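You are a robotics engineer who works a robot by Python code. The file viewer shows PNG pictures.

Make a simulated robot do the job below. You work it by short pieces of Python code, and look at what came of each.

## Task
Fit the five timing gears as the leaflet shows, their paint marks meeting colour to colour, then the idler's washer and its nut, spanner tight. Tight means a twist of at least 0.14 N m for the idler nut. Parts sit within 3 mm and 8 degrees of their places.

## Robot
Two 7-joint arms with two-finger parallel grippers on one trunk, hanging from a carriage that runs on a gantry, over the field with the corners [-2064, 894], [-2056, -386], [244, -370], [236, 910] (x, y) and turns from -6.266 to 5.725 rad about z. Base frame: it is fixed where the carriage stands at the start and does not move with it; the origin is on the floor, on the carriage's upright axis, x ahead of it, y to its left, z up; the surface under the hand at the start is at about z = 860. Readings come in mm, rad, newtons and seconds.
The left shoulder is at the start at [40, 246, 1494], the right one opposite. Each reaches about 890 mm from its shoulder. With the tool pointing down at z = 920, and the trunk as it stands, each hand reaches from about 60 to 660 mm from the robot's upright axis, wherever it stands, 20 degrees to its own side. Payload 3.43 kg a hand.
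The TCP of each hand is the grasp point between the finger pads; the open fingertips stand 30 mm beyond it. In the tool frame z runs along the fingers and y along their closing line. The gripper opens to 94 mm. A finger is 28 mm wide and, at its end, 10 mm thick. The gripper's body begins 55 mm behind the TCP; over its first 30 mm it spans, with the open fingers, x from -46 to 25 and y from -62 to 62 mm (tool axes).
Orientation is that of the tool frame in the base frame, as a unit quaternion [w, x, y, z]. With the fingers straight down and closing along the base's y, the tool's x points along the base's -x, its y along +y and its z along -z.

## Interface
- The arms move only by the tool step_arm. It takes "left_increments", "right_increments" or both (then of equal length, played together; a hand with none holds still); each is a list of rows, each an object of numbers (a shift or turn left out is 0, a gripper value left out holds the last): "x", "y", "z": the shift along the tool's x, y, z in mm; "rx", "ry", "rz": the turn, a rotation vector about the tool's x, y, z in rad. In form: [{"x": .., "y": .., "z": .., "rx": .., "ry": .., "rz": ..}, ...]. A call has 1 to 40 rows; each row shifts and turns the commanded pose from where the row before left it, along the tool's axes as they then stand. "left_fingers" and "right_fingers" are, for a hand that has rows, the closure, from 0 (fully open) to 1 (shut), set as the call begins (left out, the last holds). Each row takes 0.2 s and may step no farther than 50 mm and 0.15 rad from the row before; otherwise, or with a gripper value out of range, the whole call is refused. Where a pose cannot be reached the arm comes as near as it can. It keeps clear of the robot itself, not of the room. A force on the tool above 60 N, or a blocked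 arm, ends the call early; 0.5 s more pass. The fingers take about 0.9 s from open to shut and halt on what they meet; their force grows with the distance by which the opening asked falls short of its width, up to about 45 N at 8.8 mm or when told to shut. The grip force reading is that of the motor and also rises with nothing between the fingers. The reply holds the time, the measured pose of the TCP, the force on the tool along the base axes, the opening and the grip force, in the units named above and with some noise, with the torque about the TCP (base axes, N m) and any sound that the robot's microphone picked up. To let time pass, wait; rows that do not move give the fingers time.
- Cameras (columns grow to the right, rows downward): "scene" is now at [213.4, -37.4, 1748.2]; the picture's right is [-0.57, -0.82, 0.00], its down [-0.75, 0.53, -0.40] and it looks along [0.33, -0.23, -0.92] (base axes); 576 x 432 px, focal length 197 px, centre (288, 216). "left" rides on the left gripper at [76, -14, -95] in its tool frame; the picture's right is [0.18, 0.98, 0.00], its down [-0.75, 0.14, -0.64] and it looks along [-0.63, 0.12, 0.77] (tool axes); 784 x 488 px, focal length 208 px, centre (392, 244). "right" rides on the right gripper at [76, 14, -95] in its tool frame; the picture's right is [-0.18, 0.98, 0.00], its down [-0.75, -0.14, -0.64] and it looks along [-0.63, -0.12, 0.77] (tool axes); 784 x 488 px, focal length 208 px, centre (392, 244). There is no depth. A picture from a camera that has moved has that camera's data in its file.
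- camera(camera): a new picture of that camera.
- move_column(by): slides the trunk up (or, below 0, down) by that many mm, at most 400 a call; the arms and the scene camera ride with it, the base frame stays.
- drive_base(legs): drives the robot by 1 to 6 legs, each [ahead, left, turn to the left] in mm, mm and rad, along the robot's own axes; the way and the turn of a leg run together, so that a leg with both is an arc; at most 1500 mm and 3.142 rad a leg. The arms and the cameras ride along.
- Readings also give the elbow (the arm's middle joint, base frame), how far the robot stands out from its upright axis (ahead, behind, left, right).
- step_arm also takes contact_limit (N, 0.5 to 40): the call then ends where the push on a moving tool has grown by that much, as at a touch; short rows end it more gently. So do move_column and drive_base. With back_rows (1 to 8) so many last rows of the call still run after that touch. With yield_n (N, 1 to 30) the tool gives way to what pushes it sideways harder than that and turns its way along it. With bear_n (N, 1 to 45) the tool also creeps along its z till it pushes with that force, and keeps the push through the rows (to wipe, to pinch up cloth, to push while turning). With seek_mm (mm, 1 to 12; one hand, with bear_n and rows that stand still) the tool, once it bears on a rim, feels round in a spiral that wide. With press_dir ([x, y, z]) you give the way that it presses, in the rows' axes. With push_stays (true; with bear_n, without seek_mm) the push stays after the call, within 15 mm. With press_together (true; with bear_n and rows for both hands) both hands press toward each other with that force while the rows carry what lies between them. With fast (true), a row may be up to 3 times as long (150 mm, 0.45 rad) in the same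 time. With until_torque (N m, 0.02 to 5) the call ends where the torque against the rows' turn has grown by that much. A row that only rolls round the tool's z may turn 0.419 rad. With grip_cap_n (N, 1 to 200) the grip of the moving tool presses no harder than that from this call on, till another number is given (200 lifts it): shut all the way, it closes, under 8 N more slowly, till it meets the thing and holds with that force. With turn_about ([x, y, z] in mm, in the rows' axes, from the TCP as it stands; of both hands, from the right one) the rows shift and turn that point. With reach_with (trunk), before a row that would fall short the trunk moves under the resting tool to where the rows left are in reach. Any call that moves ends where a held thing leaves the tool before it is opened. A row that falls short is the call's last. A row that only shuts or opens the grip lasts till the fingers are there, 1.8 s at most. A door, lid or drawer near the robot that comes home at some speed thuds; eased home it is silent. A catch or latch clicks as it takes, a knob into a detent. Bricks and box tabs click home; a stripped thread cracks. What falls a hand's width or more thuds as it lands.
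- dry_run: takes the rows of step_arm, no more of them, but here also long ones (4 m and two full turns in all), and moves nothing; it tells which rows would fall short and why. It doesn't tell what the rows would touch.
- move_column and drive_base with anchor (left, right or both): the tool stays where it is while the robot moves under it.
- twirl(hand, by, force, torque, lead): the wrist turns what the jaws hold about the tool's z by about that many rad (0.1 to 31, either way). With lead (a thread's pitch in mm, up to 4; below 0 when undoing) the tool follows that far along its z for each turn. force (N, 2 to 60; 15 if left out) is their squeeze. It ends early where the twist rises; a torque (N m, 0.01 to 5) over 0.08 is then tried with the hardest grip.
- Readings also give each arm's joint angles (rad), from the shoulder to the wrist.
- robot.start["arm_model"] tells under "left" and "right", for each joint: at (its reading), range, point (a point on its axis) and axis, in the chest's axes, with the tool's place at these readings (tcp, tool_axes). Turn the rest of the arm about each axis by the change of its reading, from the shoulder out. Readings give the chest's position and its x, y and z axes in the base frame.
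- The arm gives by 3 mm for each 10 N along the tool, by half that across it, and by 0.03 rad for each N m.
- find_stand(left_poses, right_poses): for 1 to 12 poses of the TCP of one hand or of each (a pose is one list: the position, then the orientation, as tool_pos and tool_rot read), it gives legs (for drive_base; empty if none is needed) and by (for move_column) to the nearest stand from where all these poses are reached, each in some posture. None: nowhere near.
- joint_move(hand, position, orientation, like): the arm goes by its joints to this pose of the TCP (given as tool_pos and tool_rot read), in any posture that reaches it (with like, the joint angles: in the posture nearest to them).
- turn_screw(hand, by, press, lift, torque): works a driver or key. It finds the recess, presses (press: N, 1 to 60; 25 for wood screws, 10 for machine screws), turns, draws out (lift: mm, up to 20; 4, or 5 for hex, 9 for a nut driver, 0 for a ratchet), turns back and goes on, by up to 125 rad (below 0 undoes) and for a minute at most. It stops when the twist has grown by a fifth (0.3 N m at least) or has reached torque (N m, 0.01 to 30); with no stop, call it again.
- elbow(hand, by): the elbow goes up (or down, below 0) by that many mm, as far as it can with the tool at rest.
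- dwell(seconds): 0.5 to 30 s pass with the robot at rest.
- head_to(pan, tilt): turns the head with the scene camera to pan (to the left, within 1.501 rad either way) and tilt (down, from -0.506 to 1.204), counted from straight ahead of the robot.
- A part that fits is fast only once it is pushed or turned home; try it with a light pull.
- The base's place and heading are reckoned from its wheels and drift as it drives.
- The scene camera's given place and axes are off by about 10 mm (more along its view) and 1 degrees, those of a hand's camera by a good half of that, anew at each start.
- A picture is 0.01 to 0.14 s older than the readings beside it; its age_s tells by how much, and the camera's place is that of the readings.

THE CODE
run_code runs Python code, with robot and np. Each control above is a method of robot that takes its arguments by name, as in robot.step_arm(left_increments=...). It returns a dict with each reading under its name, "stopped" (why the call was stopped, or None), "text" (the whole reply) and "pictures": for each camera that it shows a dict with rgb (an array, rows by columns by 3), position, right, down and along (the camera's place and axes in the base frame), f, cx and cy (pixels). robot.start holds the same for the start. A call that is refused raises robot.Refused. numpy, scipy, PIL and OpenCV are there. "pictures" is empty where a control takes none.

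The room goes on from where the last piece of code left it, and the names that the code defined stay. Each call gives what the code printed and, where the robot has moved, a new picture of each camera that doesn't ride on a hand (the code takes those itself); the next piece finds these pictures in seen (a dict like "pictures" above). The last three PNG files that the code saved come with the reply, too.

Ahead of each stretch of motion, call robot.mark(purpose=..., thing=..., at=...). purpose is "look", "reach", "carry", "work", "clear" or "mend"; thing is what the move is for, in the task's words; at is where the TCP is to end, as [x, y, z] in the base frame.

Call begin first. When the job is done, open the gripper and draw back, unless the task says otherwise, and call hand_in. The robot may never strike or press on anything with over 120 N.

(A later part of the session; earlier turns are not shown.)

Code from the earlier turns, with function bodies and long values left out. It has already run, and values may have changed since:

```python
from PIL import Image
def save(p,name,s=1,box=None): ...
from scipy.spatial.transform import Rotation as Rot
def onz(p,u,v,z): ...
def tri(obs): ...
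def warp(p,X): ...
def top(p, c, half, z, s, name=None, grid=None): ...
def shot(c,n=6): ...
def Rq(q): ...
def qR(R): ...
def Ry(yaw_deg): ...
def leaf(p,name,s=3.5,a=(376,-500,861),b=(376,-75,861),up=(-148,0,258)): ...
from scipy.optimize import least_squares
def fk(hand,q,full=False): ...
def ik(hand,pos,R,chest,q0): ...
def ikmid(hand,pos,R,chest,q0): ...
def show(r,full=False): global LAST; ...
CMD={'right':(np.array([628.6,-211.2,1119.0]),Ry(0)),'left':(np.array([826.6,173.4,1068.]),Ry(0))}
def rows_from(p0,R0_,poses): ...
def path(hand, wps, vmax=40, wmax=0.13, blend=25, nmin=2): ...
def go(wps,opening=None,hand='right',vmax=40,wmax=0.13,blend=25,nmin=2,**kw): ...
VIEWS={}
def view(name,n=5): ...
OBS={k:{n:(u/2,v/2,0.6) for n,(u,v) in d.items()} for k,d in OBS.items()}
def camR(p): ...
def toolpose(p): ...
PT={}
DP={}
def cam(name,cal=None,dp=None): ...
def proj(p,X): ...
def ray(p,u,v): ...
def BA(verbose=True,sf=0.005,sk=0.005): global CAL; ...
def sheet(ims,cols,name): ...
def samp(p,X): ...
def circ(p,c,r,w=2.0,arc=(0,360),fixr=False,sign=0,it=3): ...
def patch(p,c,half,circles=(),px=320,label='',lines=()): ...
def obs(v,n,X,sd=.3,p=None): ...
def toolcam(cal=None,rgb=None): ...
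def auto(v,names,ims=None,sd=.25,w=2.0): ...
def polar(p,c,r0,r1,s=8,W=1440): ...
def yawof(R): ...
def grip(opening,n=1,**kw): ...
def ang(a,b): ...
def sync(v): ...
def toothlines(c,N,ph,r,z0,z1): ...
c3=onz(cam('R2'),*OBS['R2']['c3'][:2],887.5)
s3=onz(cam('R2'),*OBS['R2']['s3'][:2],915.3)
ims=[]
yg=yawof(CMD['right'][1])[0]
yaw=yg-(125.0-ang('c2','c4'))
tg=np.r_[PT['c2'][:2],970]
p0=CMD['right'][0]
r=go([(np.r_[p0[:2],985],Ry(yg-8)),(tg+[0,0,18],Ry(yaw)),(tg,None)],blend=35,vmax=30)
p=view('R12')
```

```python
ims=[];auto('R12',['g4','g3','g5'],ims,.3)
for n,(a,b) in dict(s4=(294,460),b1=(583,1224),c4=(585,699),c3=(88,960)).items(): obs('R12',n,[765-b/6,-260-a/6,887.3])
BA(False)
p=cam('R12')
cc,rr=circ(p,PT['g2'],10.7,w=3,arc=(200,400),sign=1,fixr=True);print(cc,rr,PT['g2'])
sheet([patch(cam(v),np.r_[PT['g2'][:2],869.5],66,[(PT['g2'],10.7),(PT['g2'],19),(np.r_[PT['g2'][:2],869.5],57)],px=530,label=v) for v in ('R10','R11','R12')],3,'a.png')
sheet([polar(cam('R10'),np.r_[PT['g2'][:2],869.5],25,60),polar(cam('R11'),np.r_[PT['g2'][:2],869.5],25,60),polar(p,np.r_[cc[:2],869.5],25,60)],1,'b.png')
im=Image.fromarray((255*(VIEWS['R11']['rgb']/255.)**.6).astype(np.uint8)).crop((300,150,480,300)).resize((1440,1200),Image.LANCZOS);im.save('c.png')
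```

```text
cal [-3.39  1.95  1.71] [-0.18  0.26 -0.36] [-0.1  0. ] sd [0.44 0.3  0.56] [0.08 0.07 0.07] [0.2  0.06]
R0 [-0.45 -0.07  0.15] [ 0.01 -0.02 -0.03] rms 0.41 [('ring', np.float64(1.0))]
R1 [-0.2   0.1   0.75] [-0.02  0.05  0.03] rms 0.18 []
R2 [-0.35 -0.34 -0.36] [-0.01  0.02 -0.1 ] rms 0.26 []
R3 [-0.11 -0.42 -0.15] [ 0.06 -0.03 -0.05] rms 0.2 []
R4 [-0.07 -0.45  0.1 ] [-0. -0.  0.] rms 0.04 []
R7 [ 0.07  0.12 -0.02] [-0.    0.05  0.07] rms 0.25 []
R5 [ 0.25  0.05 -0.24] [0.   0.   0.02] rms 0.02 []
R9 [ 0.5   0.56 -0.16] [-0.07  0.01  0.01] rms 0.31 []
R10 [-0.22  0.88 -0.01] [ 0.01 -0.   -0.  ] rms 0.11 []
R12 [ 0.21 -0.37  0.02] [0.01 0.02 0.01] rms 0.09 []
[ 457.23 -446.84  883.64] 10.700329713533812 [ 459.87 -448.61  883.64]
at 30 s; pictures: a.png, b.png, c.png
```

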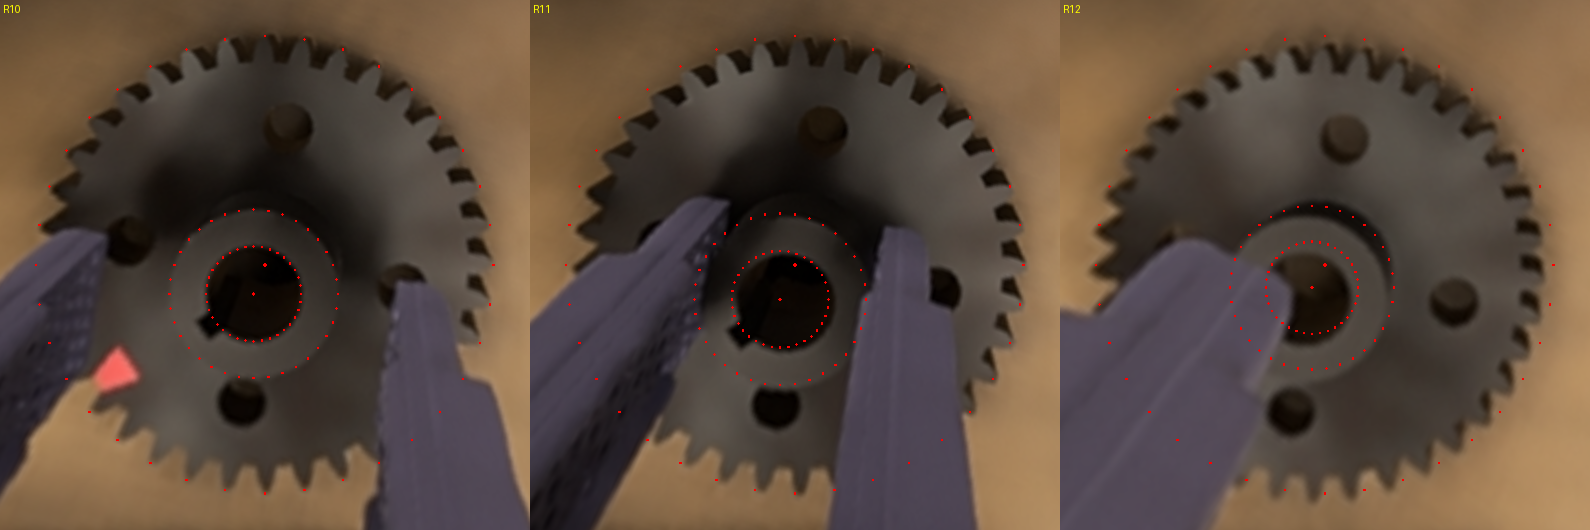

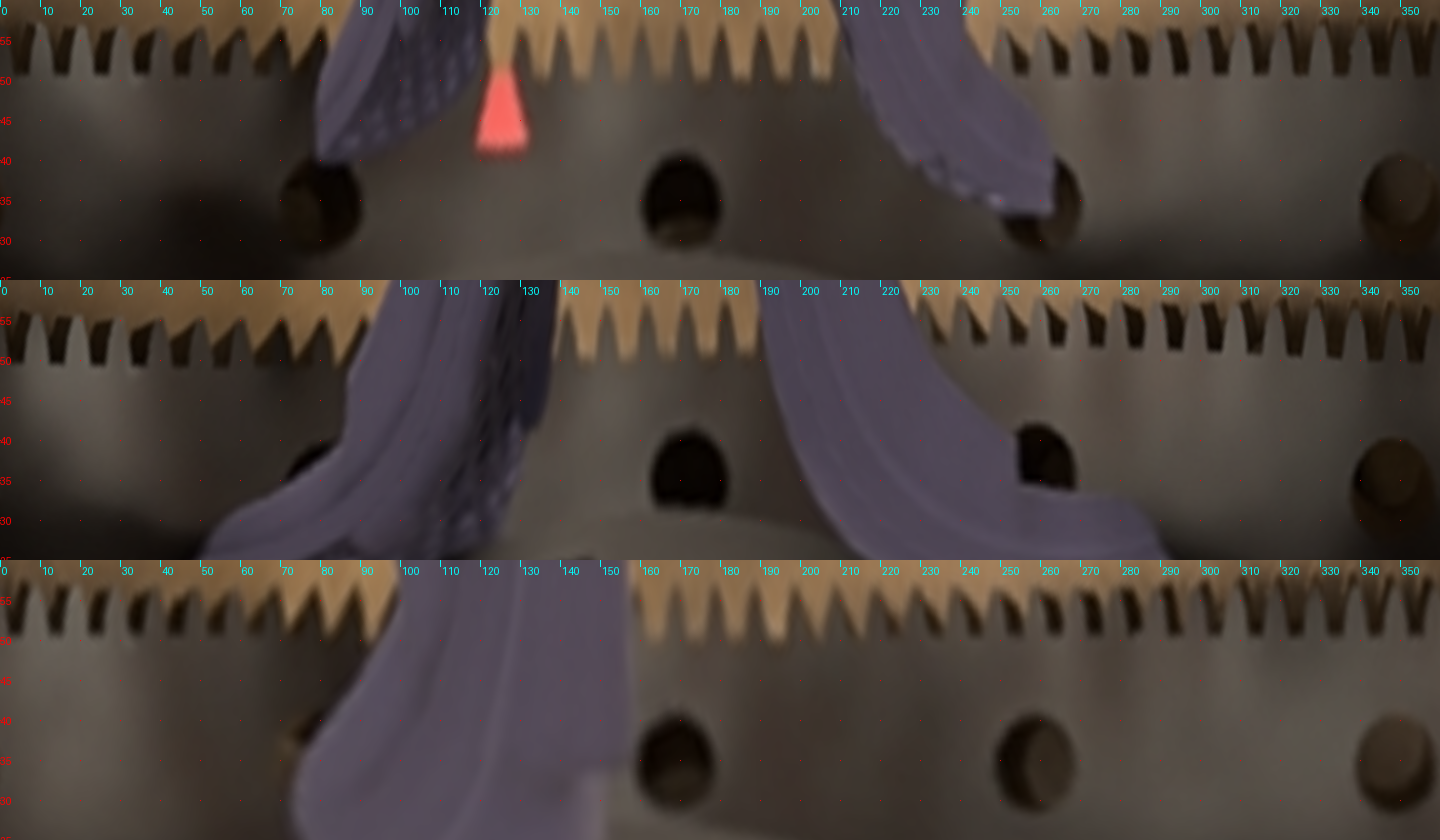

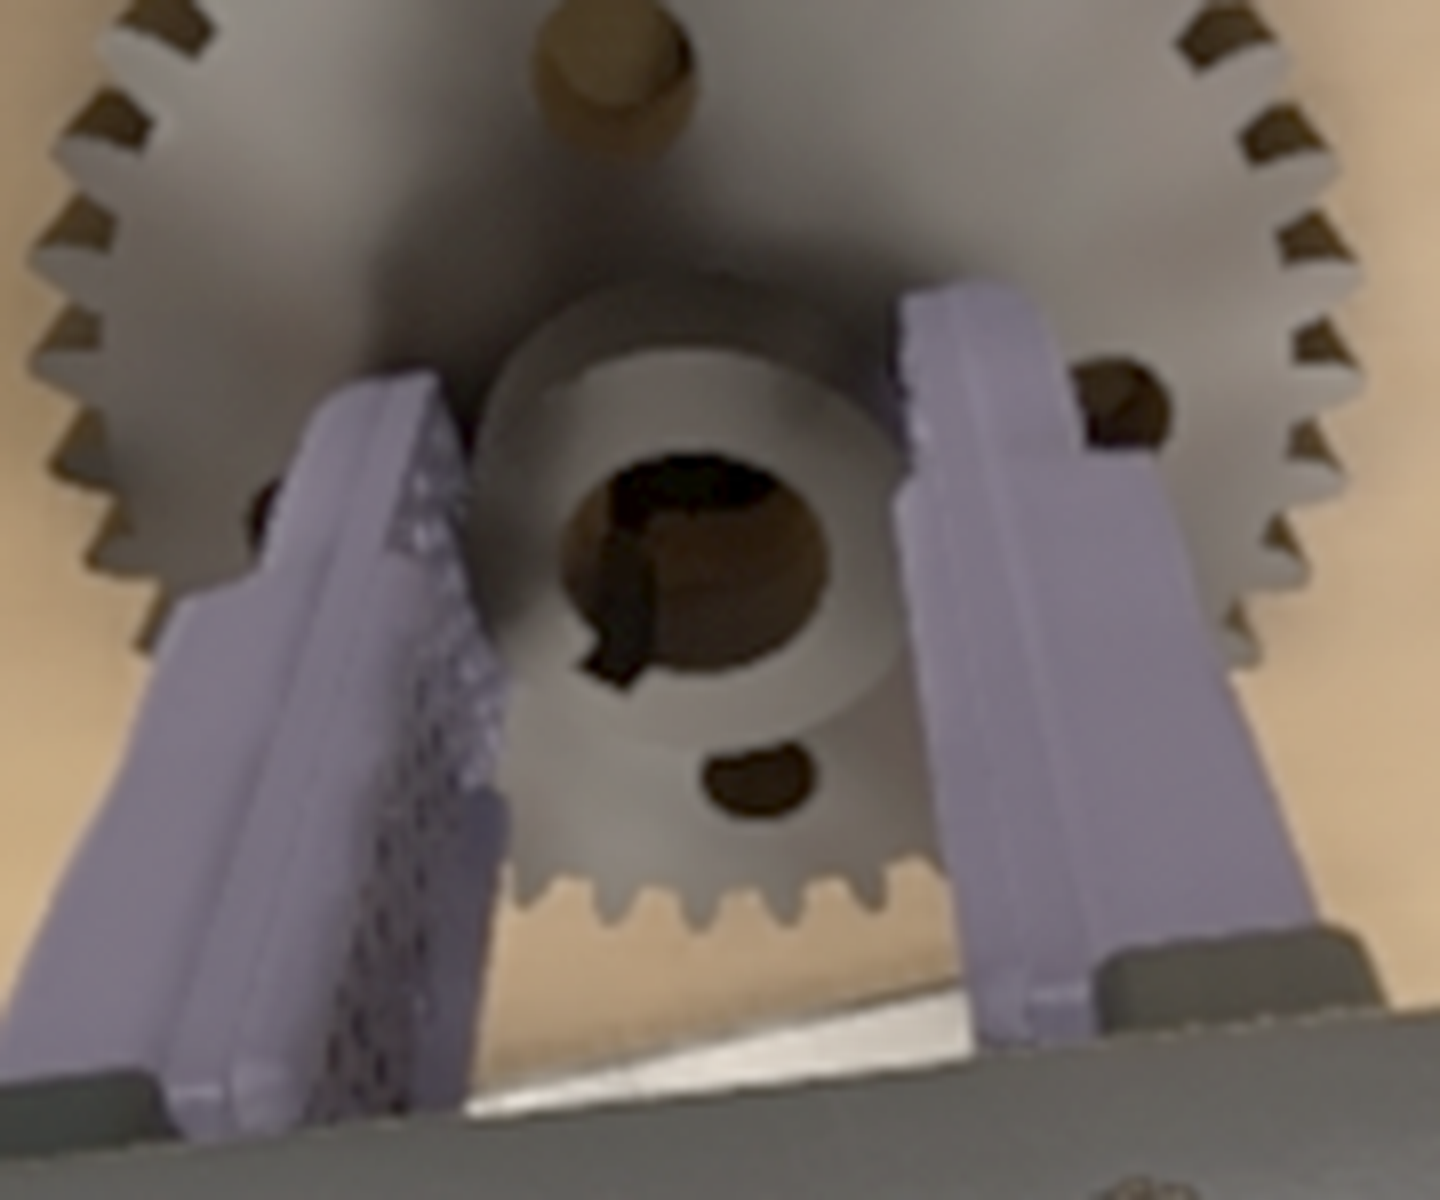

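```python
G2=cc.copy();sync('R12')
robot.mark(purpose='mend',thing='dark red-marked timing gear',at=[G2[0],G2[1],903.8])
r=go([(np.r_[G2[:2],945],Ry(156)),(np.r_[G2[:2],922],None)],opening=58,vmax=14,blend=15)
p=view('R13');cc,rr=circ(cam('R13'),G2,10.7,sign=1);print(cc,rr,cam('R13')['tcp'])
sync('R13')
r=go([(np.r_[cc[:2],903.8],Ry(156))],vmax=12)
r=grip(0,n=4);p=view('R14')
r=go([(CMD['right'][0]+[0,0,9],None)],vmax=3)
p=view('R15')
for v in ('R11','R14','R15'):
    print(v,circ(toolcam(rgb=VIEWS[v]['rgb']),[0,0,20],10.7,sign=1))
sheet([Image.fromarray((255*(VIEWS[v]['rgb']/255.)**.6).astype(np.uint8)).crop((290,100,490,300)).resize((800,800),Image.LANCZOS) for v in ('R14','R15')],2,'a.png')
```

```text
t 31.8 stop None pos [456.0, -447.1, 920.4] yaw,tilt [156.21   0.11   0.02] F [-1.0, 0.0, 0.2] T [0.04, -0.03, -0.01] open 57.9 0.0 q [1.368, 1.635, -2.066, 1.92, -0.902, -0.208, -0.946] chest [202.8, 71.3, 1382.4]
   > right joints allow a turn about the tool's z of: [3.84, -1.92]
[ 456.55 -446.69  883.64] 10.707922793531925 [ 456.04 -447.09  920.77]
t 33.1 stop None pos [457.9, -446.2, 905.8] yaw,tilt [156.1   -0.15  -0.38] F [0.4, 0.1, -0.1] T [0.08, -0.02, -0.01] open 57.9 0.0 q [1.335, 1.599, -2.093, 1.892, -0.836, -0.218, -0.944] chest [202.7, 71.3, 1382.4]
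   > right joints allow a turn about the tool's z of: [3.84, -1.92]
t 34.4 stop None pos [457.4, -446.0, 904.7] yaw,tilt [156.1   -0.13  -0.5 ] F [0.7, 0.6, 0.1] T [-0.03, 0.0, 0.02] open 36.6 45.0 q [1.333, 1.599, -2.093, 1.89, -0.836, -0.218, -0.944] chest [202.8, 71.3, 1382.4]
   > left_mean force: [0.04, -0.01, 0.07]
   > right_mean force: [-0.18, -0.52, -0.05]
   > right joints allow a turn about the tool's z of: [3.84, -1.92]
t 36.1 stop None pos [457.1, -445.5, 913.7] yaw,tilt [156.1   -0.02  -0.47] F [-0.7, 0.3, -8.2] T [-0.01, -0.01, 0.03] open 36.6 44.5 q [1.344, 1.618, -2.07, 1.909, -0.871, -0.218, -0.942] chest [202.6, 71.7, 1382.4]
   > right joints allow a turn about the tool's z of: [3.84, -1.92]
R11 (array([-1.67, -0.47, 20.  ]), np.float64(10.962151360788788))
R14 (array([ 0.44, -0.1 , 20.  ]), np.float64(10.711906020143173))
R15 (array([ 0.45, -0.09, 20.  ]), np.float64(10.68645232181785))
at 36 s; pictures: scene, a.png
```

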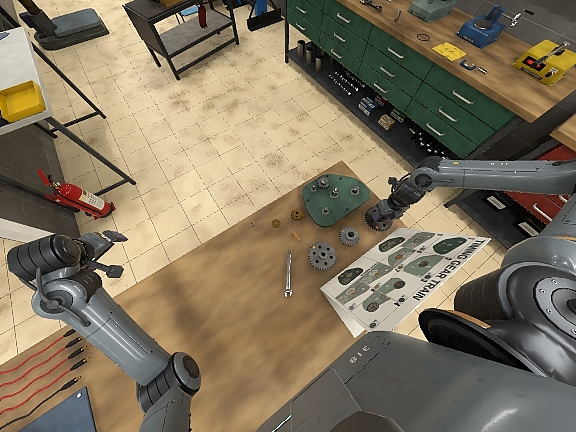

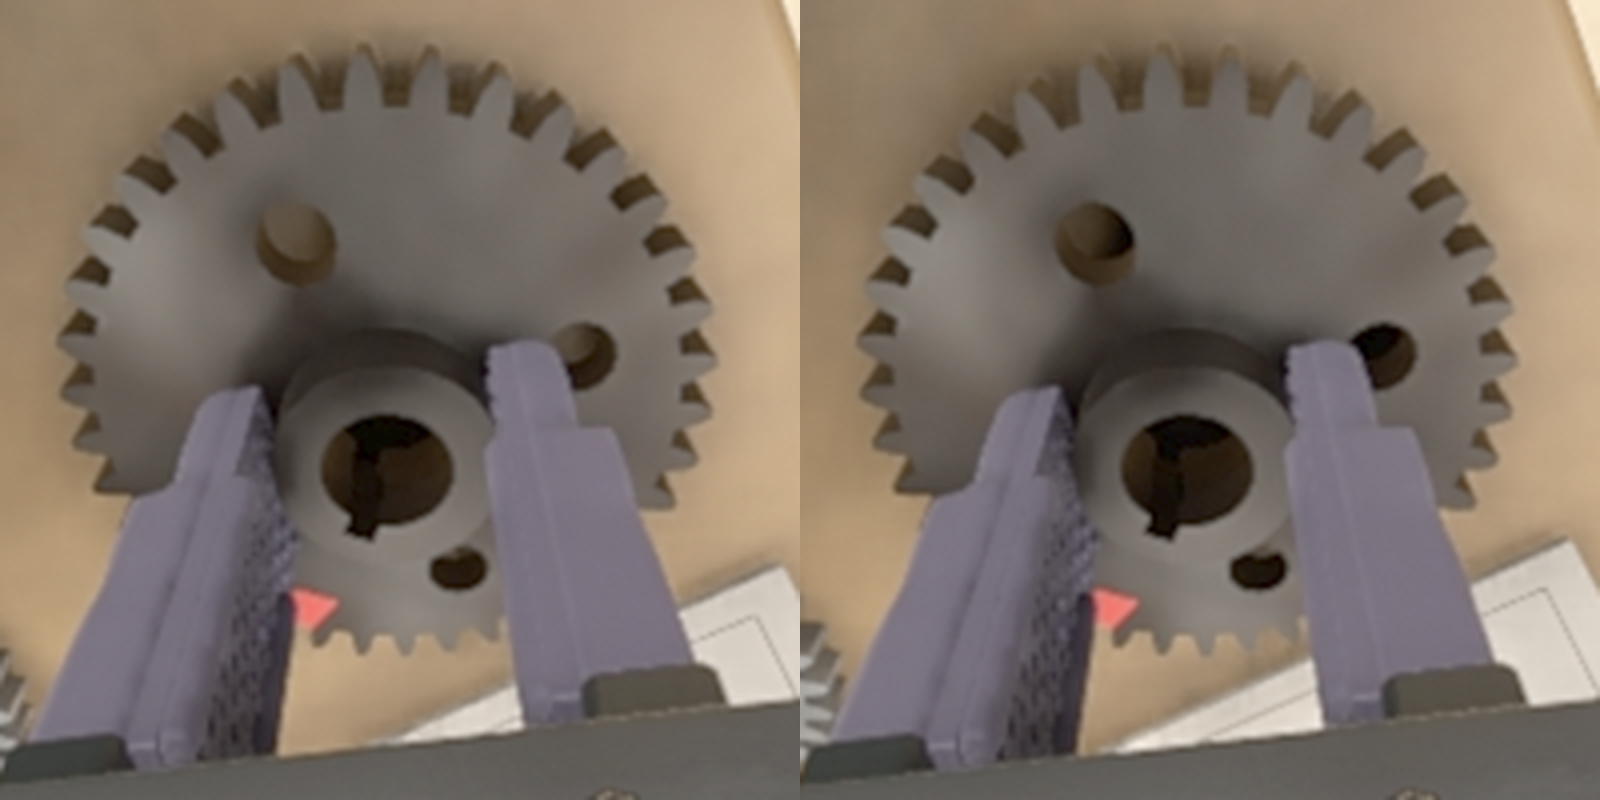

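```python
def inhand(v,zt,r,sign=1,arc=(0,360)):
    c,rr=circ(toolcam(rgb=VIEWS[v]['rgb']),[0,0,zt],r,sign=sign,arc=arc);print('in hand',c,round(rr,2));return c
zt=cam('R14')['tcp'][2]-883.7
yaw=156.1-(123.7-ang('c2','c4'))
tg=np.r_[PT['c2'][:2],972]
robot.mark(purpose='carry',thing='dark red-marked timing gear',at=[tg[0],tg[1],934])
p0=CMD['right'][0]
r=go([(np.r_[p0[:2],978],Ry(140)),(tg+[0,0,8],Ry(yaw)),(tg,None)],blend=35,vmax=17,wmax=.08)
p=view('R16');save(p,'r.png',2)
c=inhand('R16',zt,10.7);p=cam('R16')
polar(p,p['tcp']+p['R'].apply(c+[0,0,14]),25,60).save('b.png')
top(p,(650,-385),(115,125),887.3,6,'a.png',10)
```

```text
t 39.7 stop None pos [606.6, -439.0, 972.5] yaw,tilt [95.35 -0.01 -0.16] F [-0.1, -0.3, -8.0] T [0.0, 0.0, 0.04] open 36.9 44.5 q [1.463, 1.318, -1.897, 1.623, -1.141, -0.054, 0.206] chest [201.9, 71.3, 1383.1]
   > right joints allow a turn about the tool's z of: [2.793, -3.316]
in hand [-0.74 -0.19 21.01] 10.56
at 40 s; pictures: scene, r.png, b.png, a.png
```

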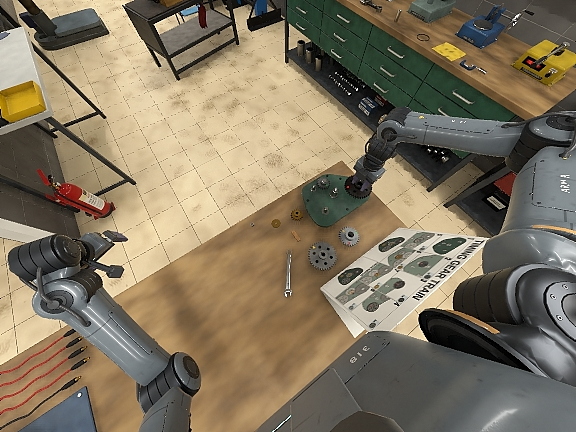

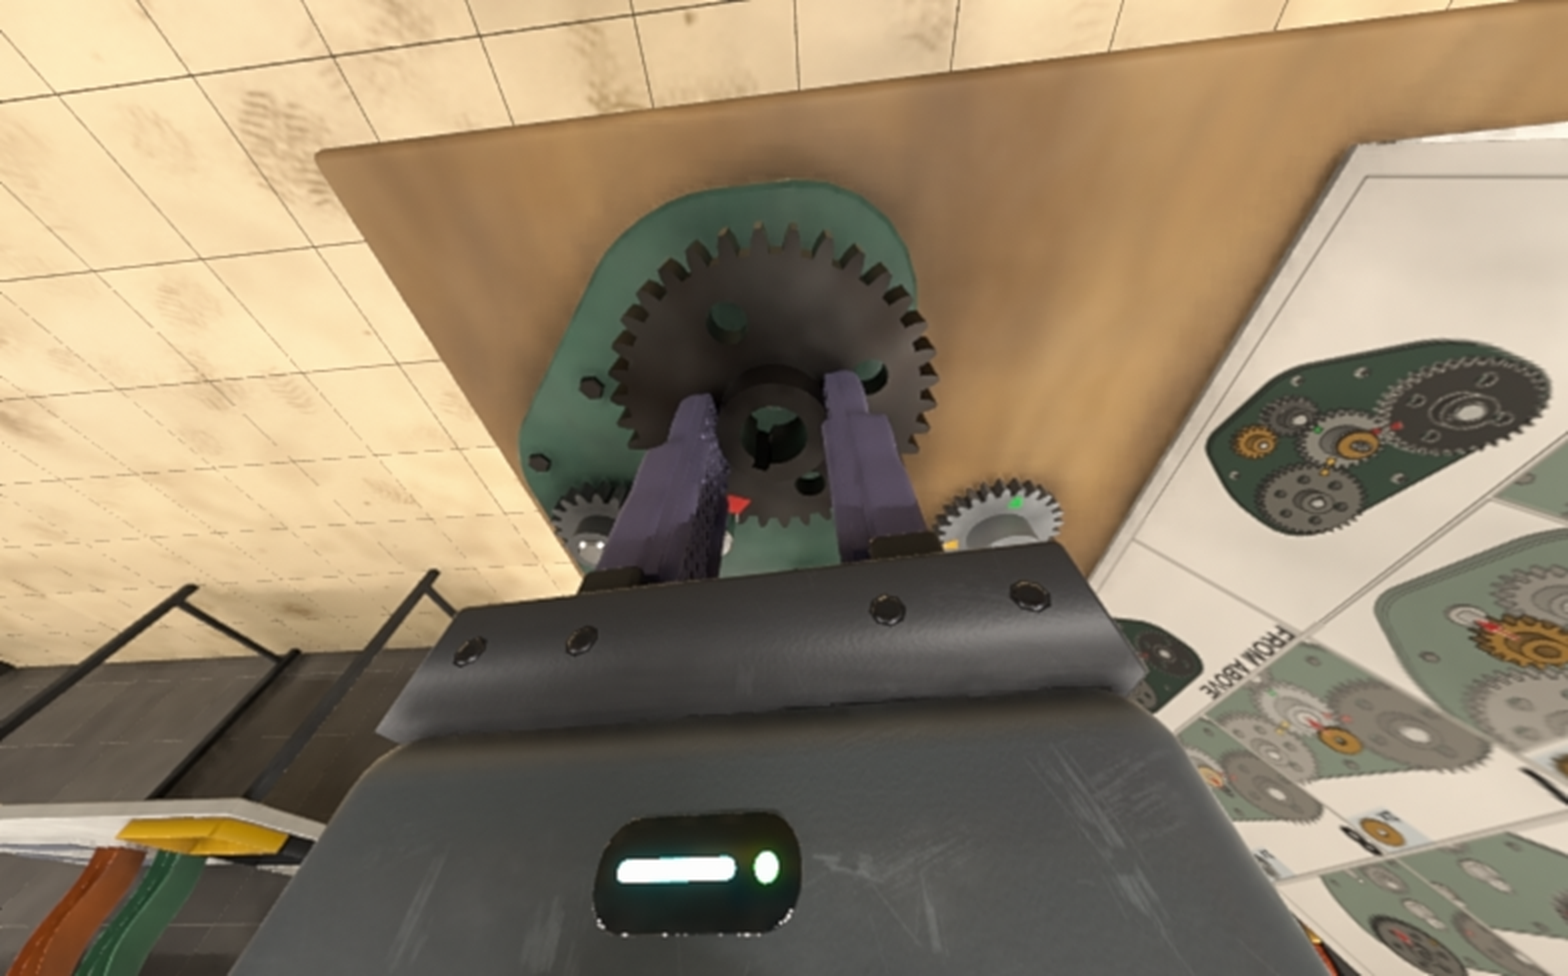

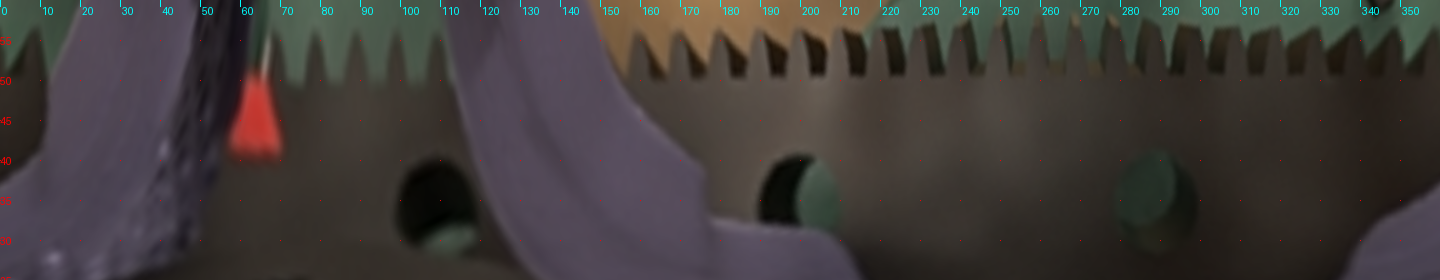

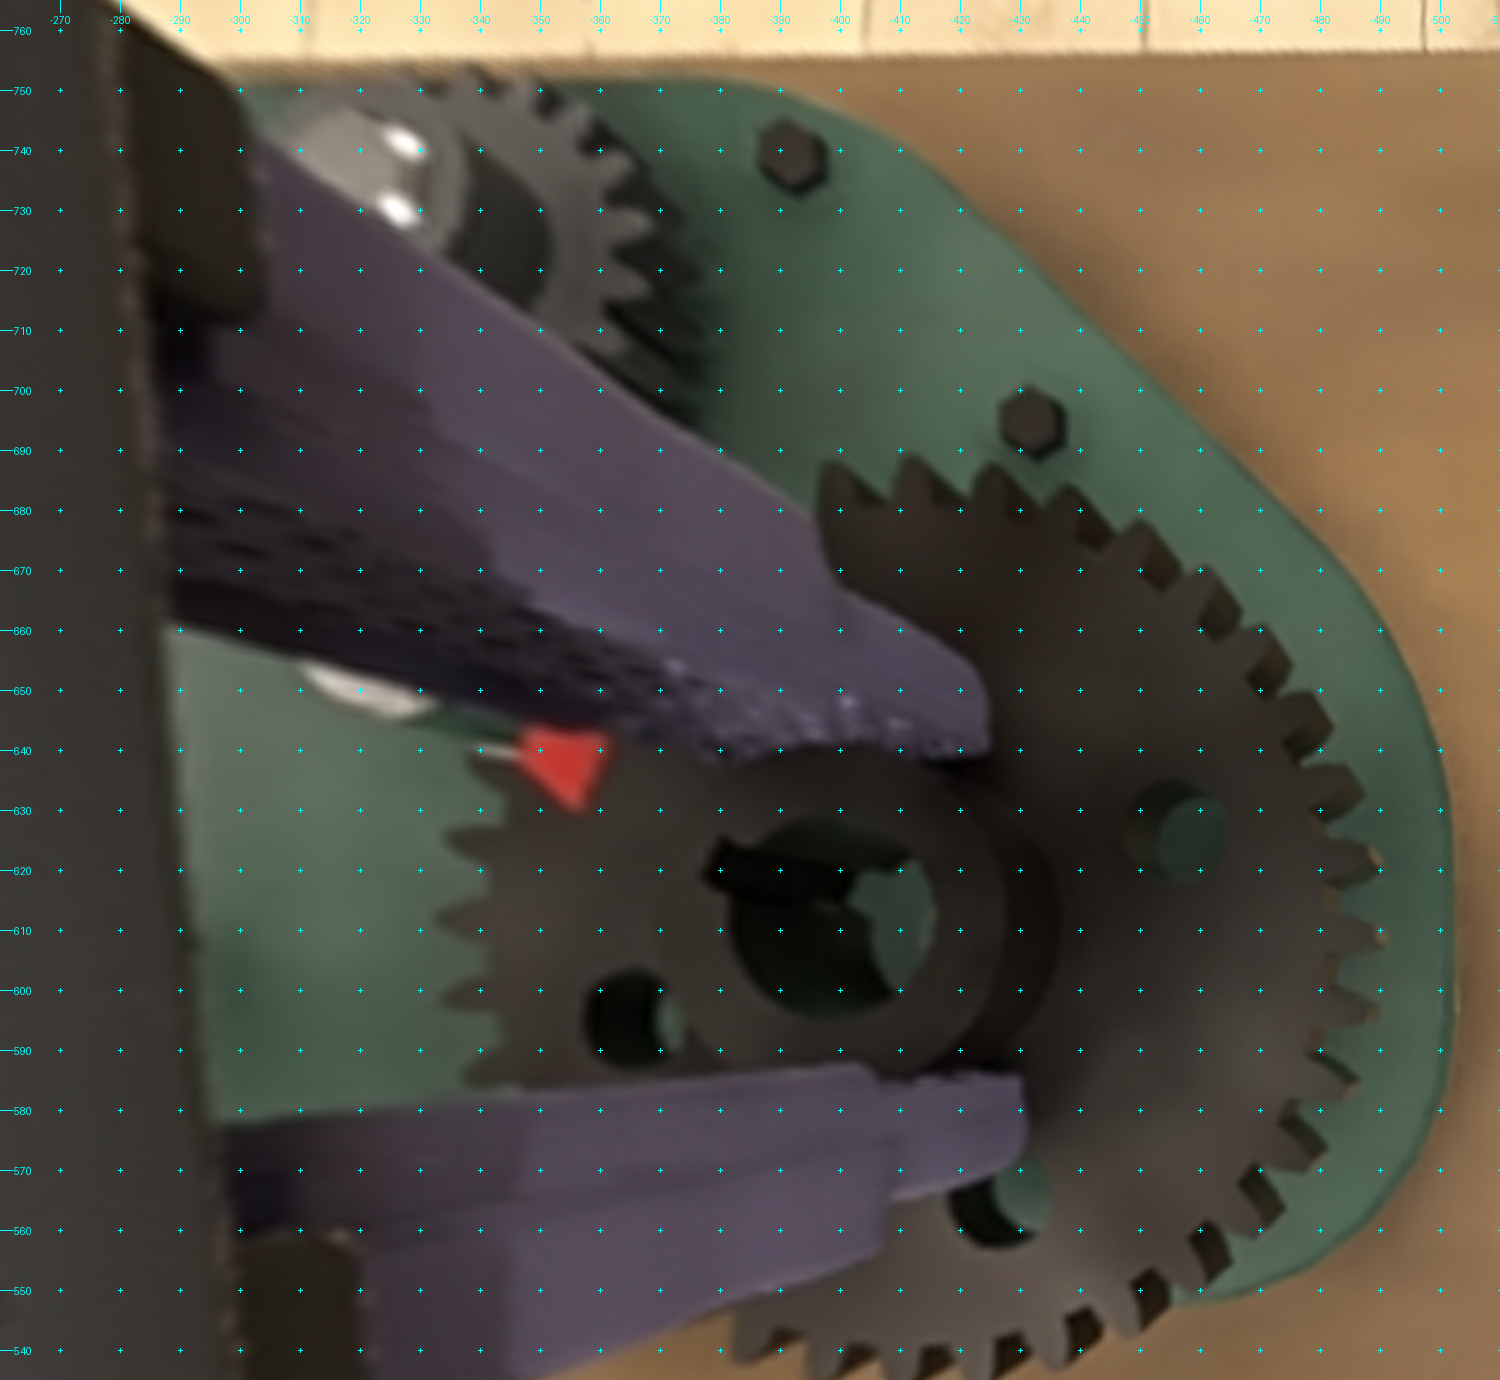

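```python
def loc(v):
    ns=[n for n in OBS[v] if n in PT];o=np.array([OBS[v][n] for n in ns]);X=np.array([PT[n] for n in ns])
    s=least_squares(lambda dp:np.r_[dp/np.array([.7,.7,.7,.0012,.0012,.0012]),((proj(cam(v,None,dp),X)-o[:,:2])/o[:,2:]).ravel()],np.zeros(6),loss='soft_l1',x_scale='jac')
    DP[v]=s.x;p=cam(v);print(v,'dp',s.x[:3],np.degrees(s.x[3:]),'res',np.round(np.linalg.norm(proj(p,X)-o[:,:2],axis=1),2),'tcp',p['tcp'],yawof(p['R']))
obs('R16','b4',[739.2,-391.3,887.3]);obs('R16','b3',[694.6,-431.3,887.3]);loc('R16')
print(PT['c2'],PT['b3'],PT['b4'],ang('c2','c4'))
sync('R16');yaw=yawof(CMD['right'][1])[0]-(64.2-ang('c2','c4'));Rt=Ry(yaw)
c=np.array([-.15,-.2,21]);xy=(PT['c2']-Rt.apply(c))[:2]
r=go([(np.r_[xy,965],Rt),(np.r_[xy,930.5],None)],vmax=5,blend=3,contact_limit=12)
p=view('R17');save(p,'r.png',4,(250,100,550,300))
```

```text
R16 dp [-0.13 -0.06  0.01] [ 0. -0.  0.] res [0.09 0.1 ] tcp [ 606.4  -439.91  972.77] [95.3  -0.15 -0.28]
[ 606.25 -440.19  886.68] [ 694.34 -431.48  887.41] [ 739.06 -391.32  887.42] 62.69953554383932
t 42.7 stop stopped in row 11 (right hand): the force on the tool changed by as much as was asked; the commanded pose now lies on the row's line, as far along as the tool got pos [606.4, -440.5, 934.1] yaw,tilt [93.97  0.17  0.16] F [1.3, -1.0, -8.9] T [-0.04, -0.01, 0.01] open 36.8 44.3 q [1.374, 1.271, -1.911, 1.555, -1.04, -0.047, 0.211] chest [202.0, 71.1, 1383.0]
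   > right joints allow a turn about the tool's z of: [2.793, -3.316]
   > stopped in row 11 (right hand): the force on the tool changed by as much as was asked; the commanded pose now lies on the row's line, as far along as the tool got
at 43 s; pictures: scene, r.png
```

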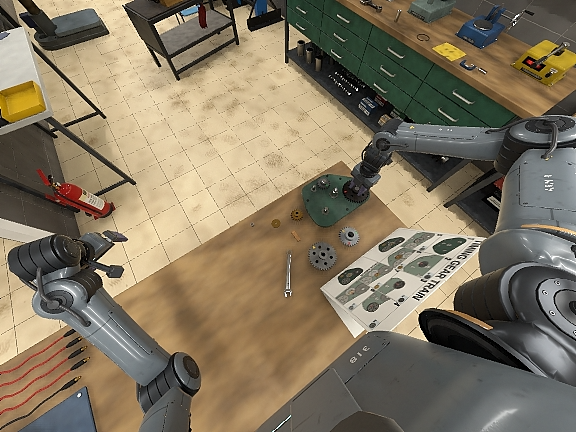

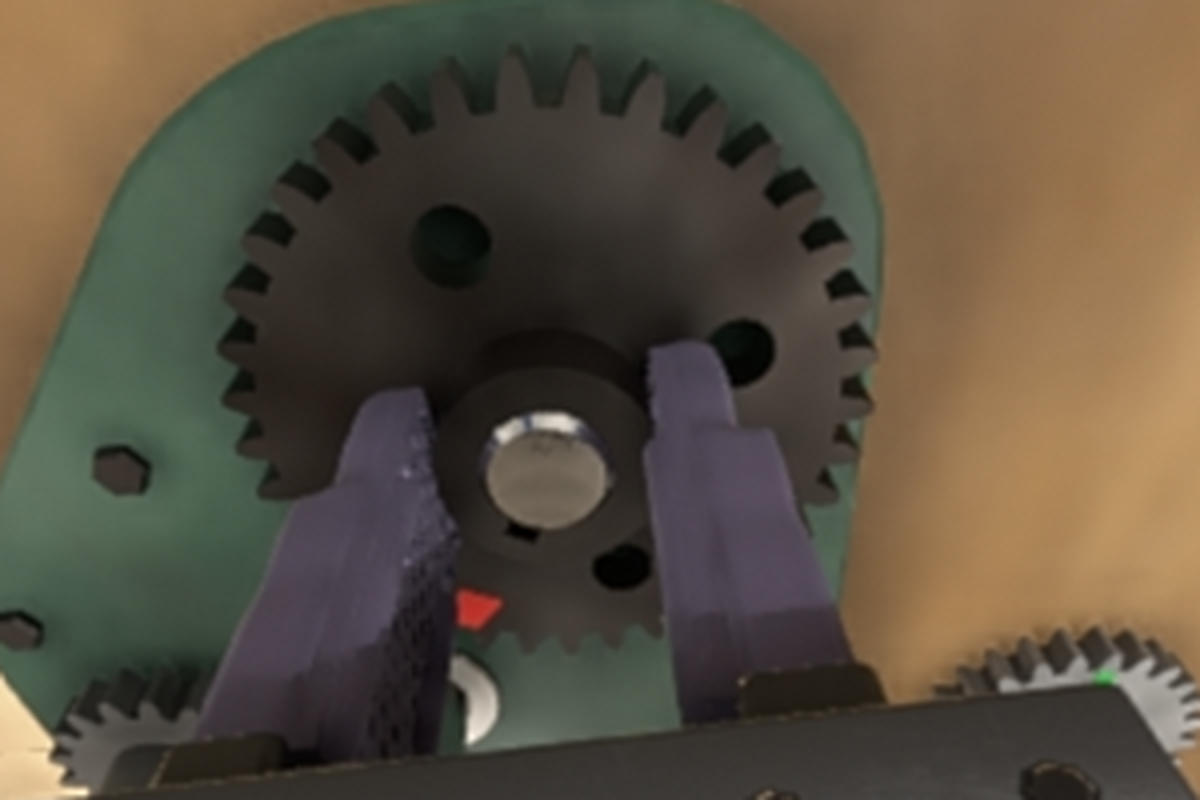

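```python
robot.mark(purpose='clear',thing='dark red-marked timing gear',at=[606,-440,985])
r=grip(54)
p0=CMD['right'][0];tg=np.r_[PT['g3'][:2],925]
robot.mark(purpose='reach',thing='grey yellow-marked timing gear',at=[tg[0],tg[1],904.5])
r=go([(np.r_[p0[:2],990],None),(np.r_[tg[:2],975],Ry(105)),(tg,None)],blend=35)
p=view('R18');save(p,'r.png',2)
ims=[];auto('R18',['g3'],ims);BA(False);print(PT['g3'],cam('R18')['tcp'])
patch(cam('R18'),PT['g3'],30,[(PT['g3'],7.7),(PT['g3'],17)],px=500).save('a.png');polar(cam('R18'),np.r_[PT['g3'][:2],869.8],15,60).save('b.png')
```

```text
t 44.1 stop None pos [606.6, -439.5, 935.2] yaw,tilt [93.97  0.17  0.16] F [0.3, 0.3, 0.6] T [0.0, 0.03, -0.03] open 53.4 0.1 q [1.372, 1.269, -1.911, 1.555, -1.04, -0.047, 0.213] chest [202.2, 70.9, 1383.1]
   > left_mean force: [0.07, 0.25, -0.17]
   > right_mean force: [-0.56, 0.18, -0.94]
   > right joints allow a turn about the tool's z of: [2.793, -3.316]
t 47.0 stop None pos [470.5, -155.5, 926.3] yaw,tilt [104.7    0.11   0.23] F [0.0, -0.2, -0.1] T [0.01, 0.04, 0.02] open 53.4 0.0 q [1.232, 0.915, -1.953, 2.232, -1.152, -0.552, 0.983] chest [202.2, 70.8, 1383.2]
   > right joints allow a turn about the tool's z of: [1.92, -4.014]
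cal [-3.32  2.03  1.67] [-0.2   0.24 -0.35] [-0.1   0.01] sd [0.43 0.29 0.55] [0.08 0.07 0.07] [0.19 0.06]
R0 [-0.28 -0.02  0.12] [ 0.01 -0.02 -0.03] rms 0.4 [('ring', np.float64(1.0))]
R1 [-0.14  0.09  0.74] [-0.02  0.04  0.03] rms 0.18 []
R2 [-0.25 -0.37 -0.38] [-0.01  0.01 -0.1 ] rms 0.26 []
R3 [-0.06 -0.41 -0.14] [ 0.06 -0.04 -0.04] rms 0.2 []
R4 [ 0.03 -0.49  0.13] [-0.01 -0.01  0.01] rms 0.03 []
R7 [ 0.11  0.15 -0.03] [-0.    0.04  0.07] rms 0.25 []
R5 [ 0.34  0.01 -0.2 ] [0.   0.   0.03] rms 0.02 []
R9 [ 0.52  0.59 -0.17] [-0.06  0.01  0.01] rms 0.31 []
R10 [-0.18  1.    0.01] [ 0.02 -0.   -0.02] rms 0.13 []
R12 [ 0.29 -0.24  0.01] [0.01 0.02 0.01] rms 0.09 []
R16 [-0.06 -0.01  0.04] [ 0. -0.  0.] rms 0.06 []
R18 [-0.57 -0.15 -0.07] [-0.    0.01 -0.  ] rms 0.05 []
[ 468.29 -156.62  883.74] [ 469.22 -156.2   925.54]
at 47 s; pictures: scene, r.png, a.png, b.png
```

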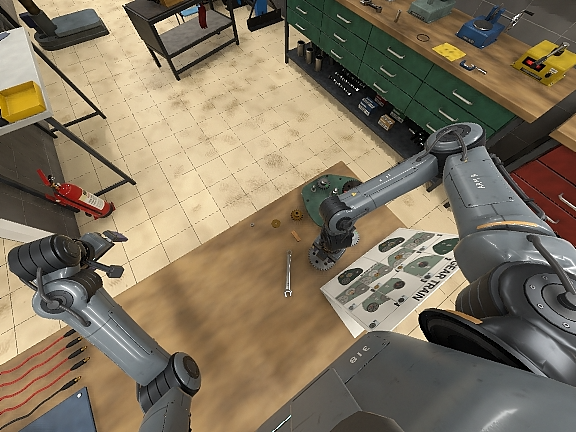

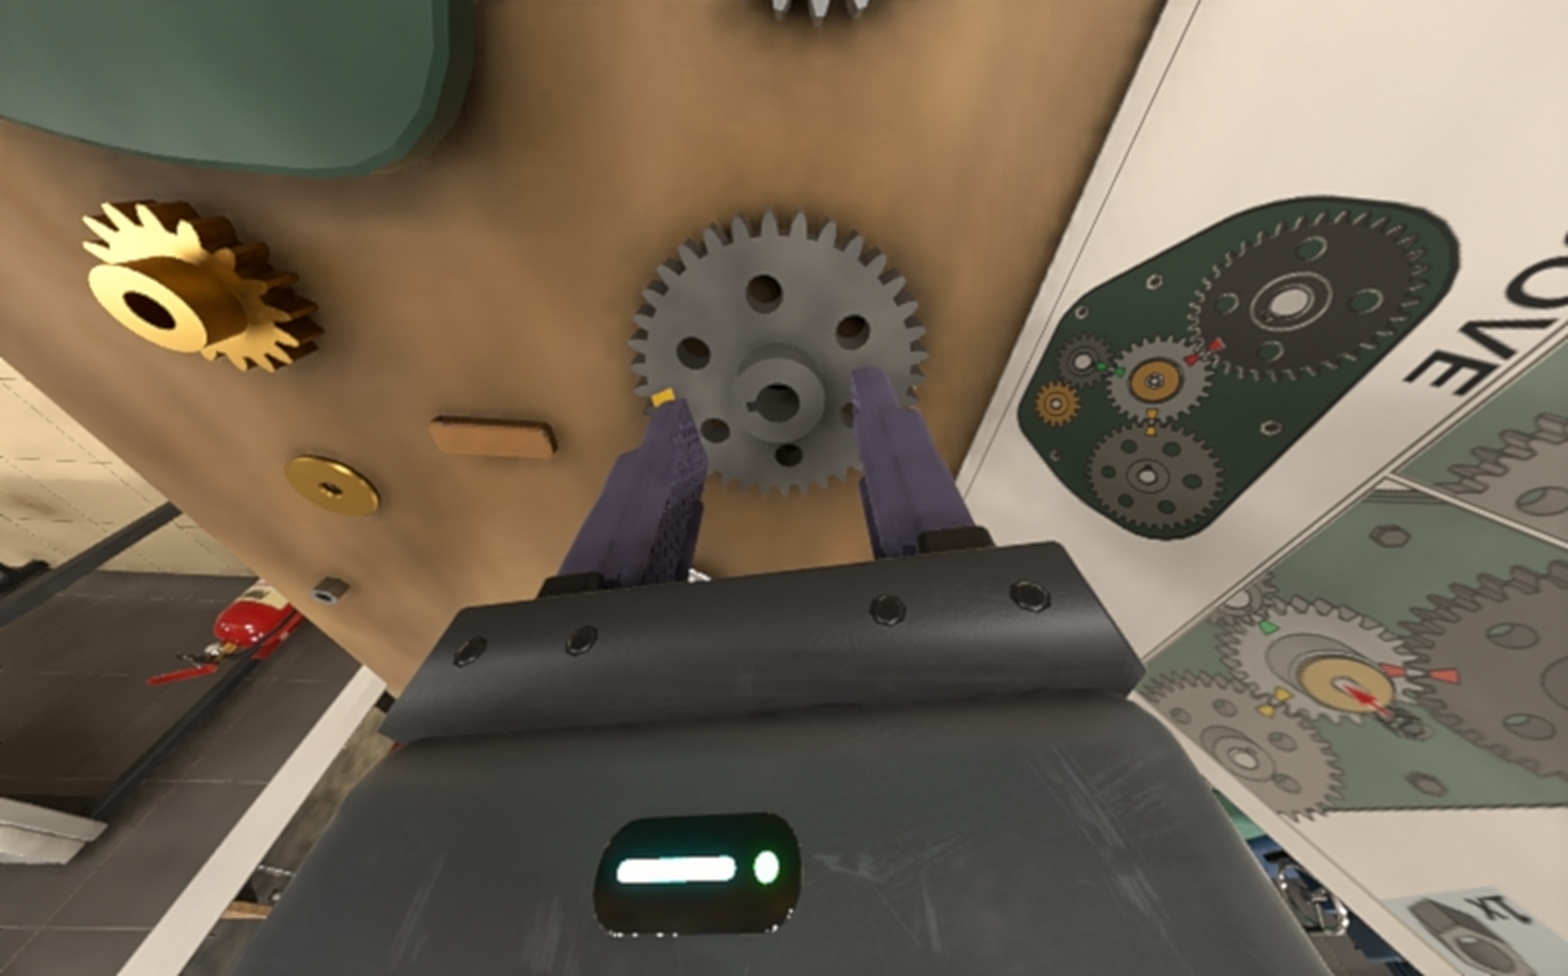

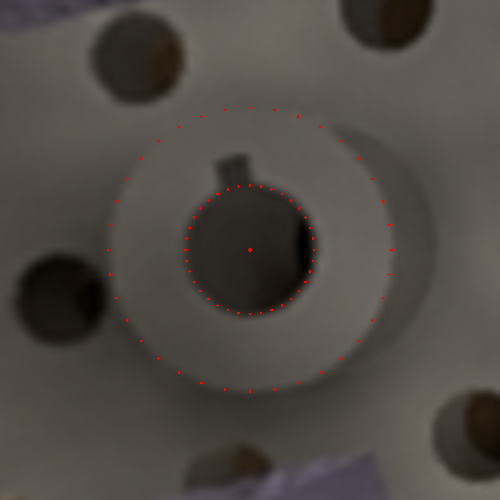

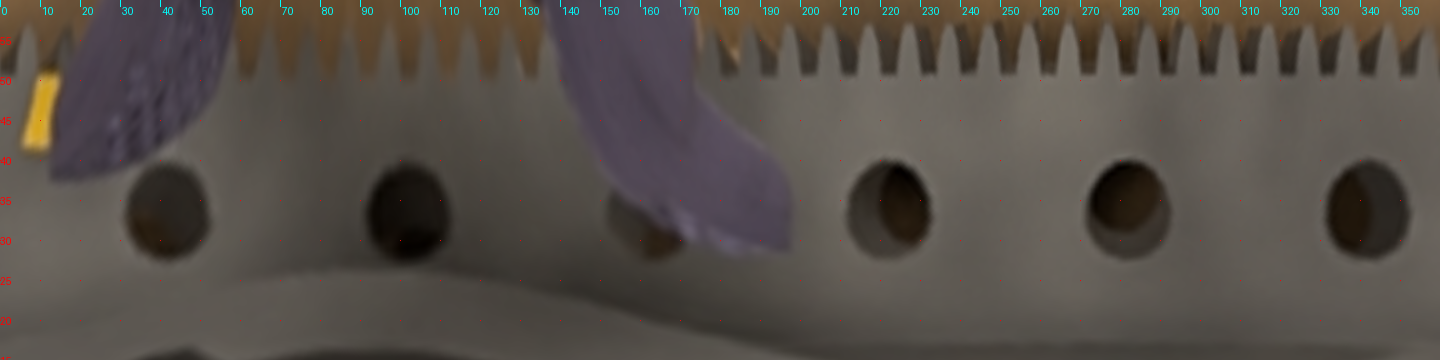

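```python
RAMP=[2.0]
def path(hand,wps,vmax=40,wmax=0.13,blend=25,nmin=2):
    p0,R0_=CMD[hand];K=[np.r_[p0,0,0,0]];Rp=R0_
    for p,R in wps:
        R=Rp if R is None else R
        K.append(np.r_[np.array(p,float),K[-1][3:]+(R*Rp.inv()).as_rotvec()]);Rp=R
    K=np.array(K)
    def dist(a,b): return max(np.linalg.norm((a-b)[:3])/vmax,np.linalg.norm((a-b)[3:])/wmax)
    D=[K[0]]
    for i in range(1,len(K)-1):
        l1=np.linalg.norm((K[i]-K[i-1])[:3]);l2=np.linalg.norm((K[i+1]-K[i])[:3])
        a=K[i]+(K[i-1]-K[i])*min(.5,blend/max(l1,1e-6));b=K[i]+(K[i+1]-K[i])*min(.5,blend/max(l2,1e-6))
        for t in np.linspace(0,1,12): D.append((1-t)**2*a+2*t*(1-t)*K[i]+t*t*b)
    D.append(K[-1]);D=np.array(D)
    s=np.r_[0,np.cumsum([dist(D[i],D[i+1])+1e-9 for i in range(len(D)-1)])]
    n=nmin
    while True:
        v=np.minimum(1,np.minimum((np.arange(n)+.7)/RAMP[0],(np.arange(n)[::-1]+.5)/2.0))
        if v.sum()>=s[-1]: break
        n+=1
    ss=np.cumsum(v)/v.sum()*s[-1]
    Q=np.stack([np.interp(ss,s,D[:,k]) for k in range(6)],1)
    Rs=[Rot.from_rotvec(q[3:])*R0_ for q in Q];err=(Rp*Rs[-1].inv()).as_rotvec()
    poses=[(q[:3],Rot.from_rotvec(err*t/s[-1])*R) for q,R,t in zip(Q,Rs,ss)];poses[-1]=(K[-1][:3],Rp)
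    RAMP[0]=2.0
    return rows_from(p0,R0_,poses),poses[-1]
sync('R18');yg=yawof(CMD['right'][1])[0]
r=go([(np.r_[PT['g3'][:2],904.5],Ry(yg))],vmax=15)
assert not r['stopped']
r=grip(0,n=4);p=view('R19')
assert 30<r['right_opening']<36 and abs(r['right_mean force'][2])<1.5
yaw=yg-((12.0-ang('s3','c4'))%360)
tg=np.r_[PT['s3'][:2],972]
robot.mark(purpose='carry',thing='grey yellow-marked timing gear',at=[tg[0],tg[1],934])
p0=CMD['right'][0];RAMP[0]=5
r=go([(np.r_[p0[:2],980],Ry(yg-15)),(tg+[0,0,8],Ry(yaw)),(tg,None)],blend=35,vmax=18,wmax=.09)
p=view('R20');save(p,'r.png',2)
zt=cam('R19')['tcp'][2]-883.7
c=inhand('R19',zt,7.7);c=inhand('R20',zt,7.7);p=cam('R20')
polar(p,p['tcp']+p['R'].apply(c+[0,0,14]),25,60).save('b.png')
top(p,(650,-330),(125,180),887.3,4.5,'a.png',10)
```

```text
t 48.1 stop None pos [468.3, -155.5, 903.2] yaw,tilt [104.79   0.11   0.23] F [0.0, 0.3, -0.5] T [0.01, -0.03, -0.01] open 53.4 0.0 q [1.185, 0.902, -1.963, 2.178, -1.094, -0.581, 0.923] chest [202.2, 70.9, 1383.2]
   > right joints allow a turn about the tool's z of: [2.094, -4.014]
t 49.7 stop None pos [467.4, -155.7, 904.6] yaw,tilt [104.79   0.11   0.23] F [-1.6, 1.7, 0.6] T [-0.06, 0.0, -0.01] open 33.0 45.2 q [1.185, 0.902, -1.962, 2.178, -1.098, -0.578, 0.925] chest [202.0, 71.1, 1383.2]
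   > left_mean force: [-0.09, 0.0, 0.06]
   > right_mean force: [-0.9, 0.75, 0.25]
   > right joints allow a turn about the tool's z of: [2.094, -4.014]
t 54.3 stop None pos [604.4, -272.9, 972.4] yaw,tilt [31.21  0.   -0.  ] F [0.0, 0.7, -6.4] T [0.04, 0.01, -0.01] open 33.0 45.3 q [1.37, 1.103, -1.787, 1.895, -1.22, -0.208, 1.794] chest [201.6, 71.0, 1383.3]
   > right joints allow a turn about the tool's z of: [1.222, -4.887]
in hand [ 1.34 -0.31 20.67] 7.87
in hand [ 1.31 -0.19 20.67] 7.84
at 54 s; pictures: scene, r.png, b.png, a.png
```

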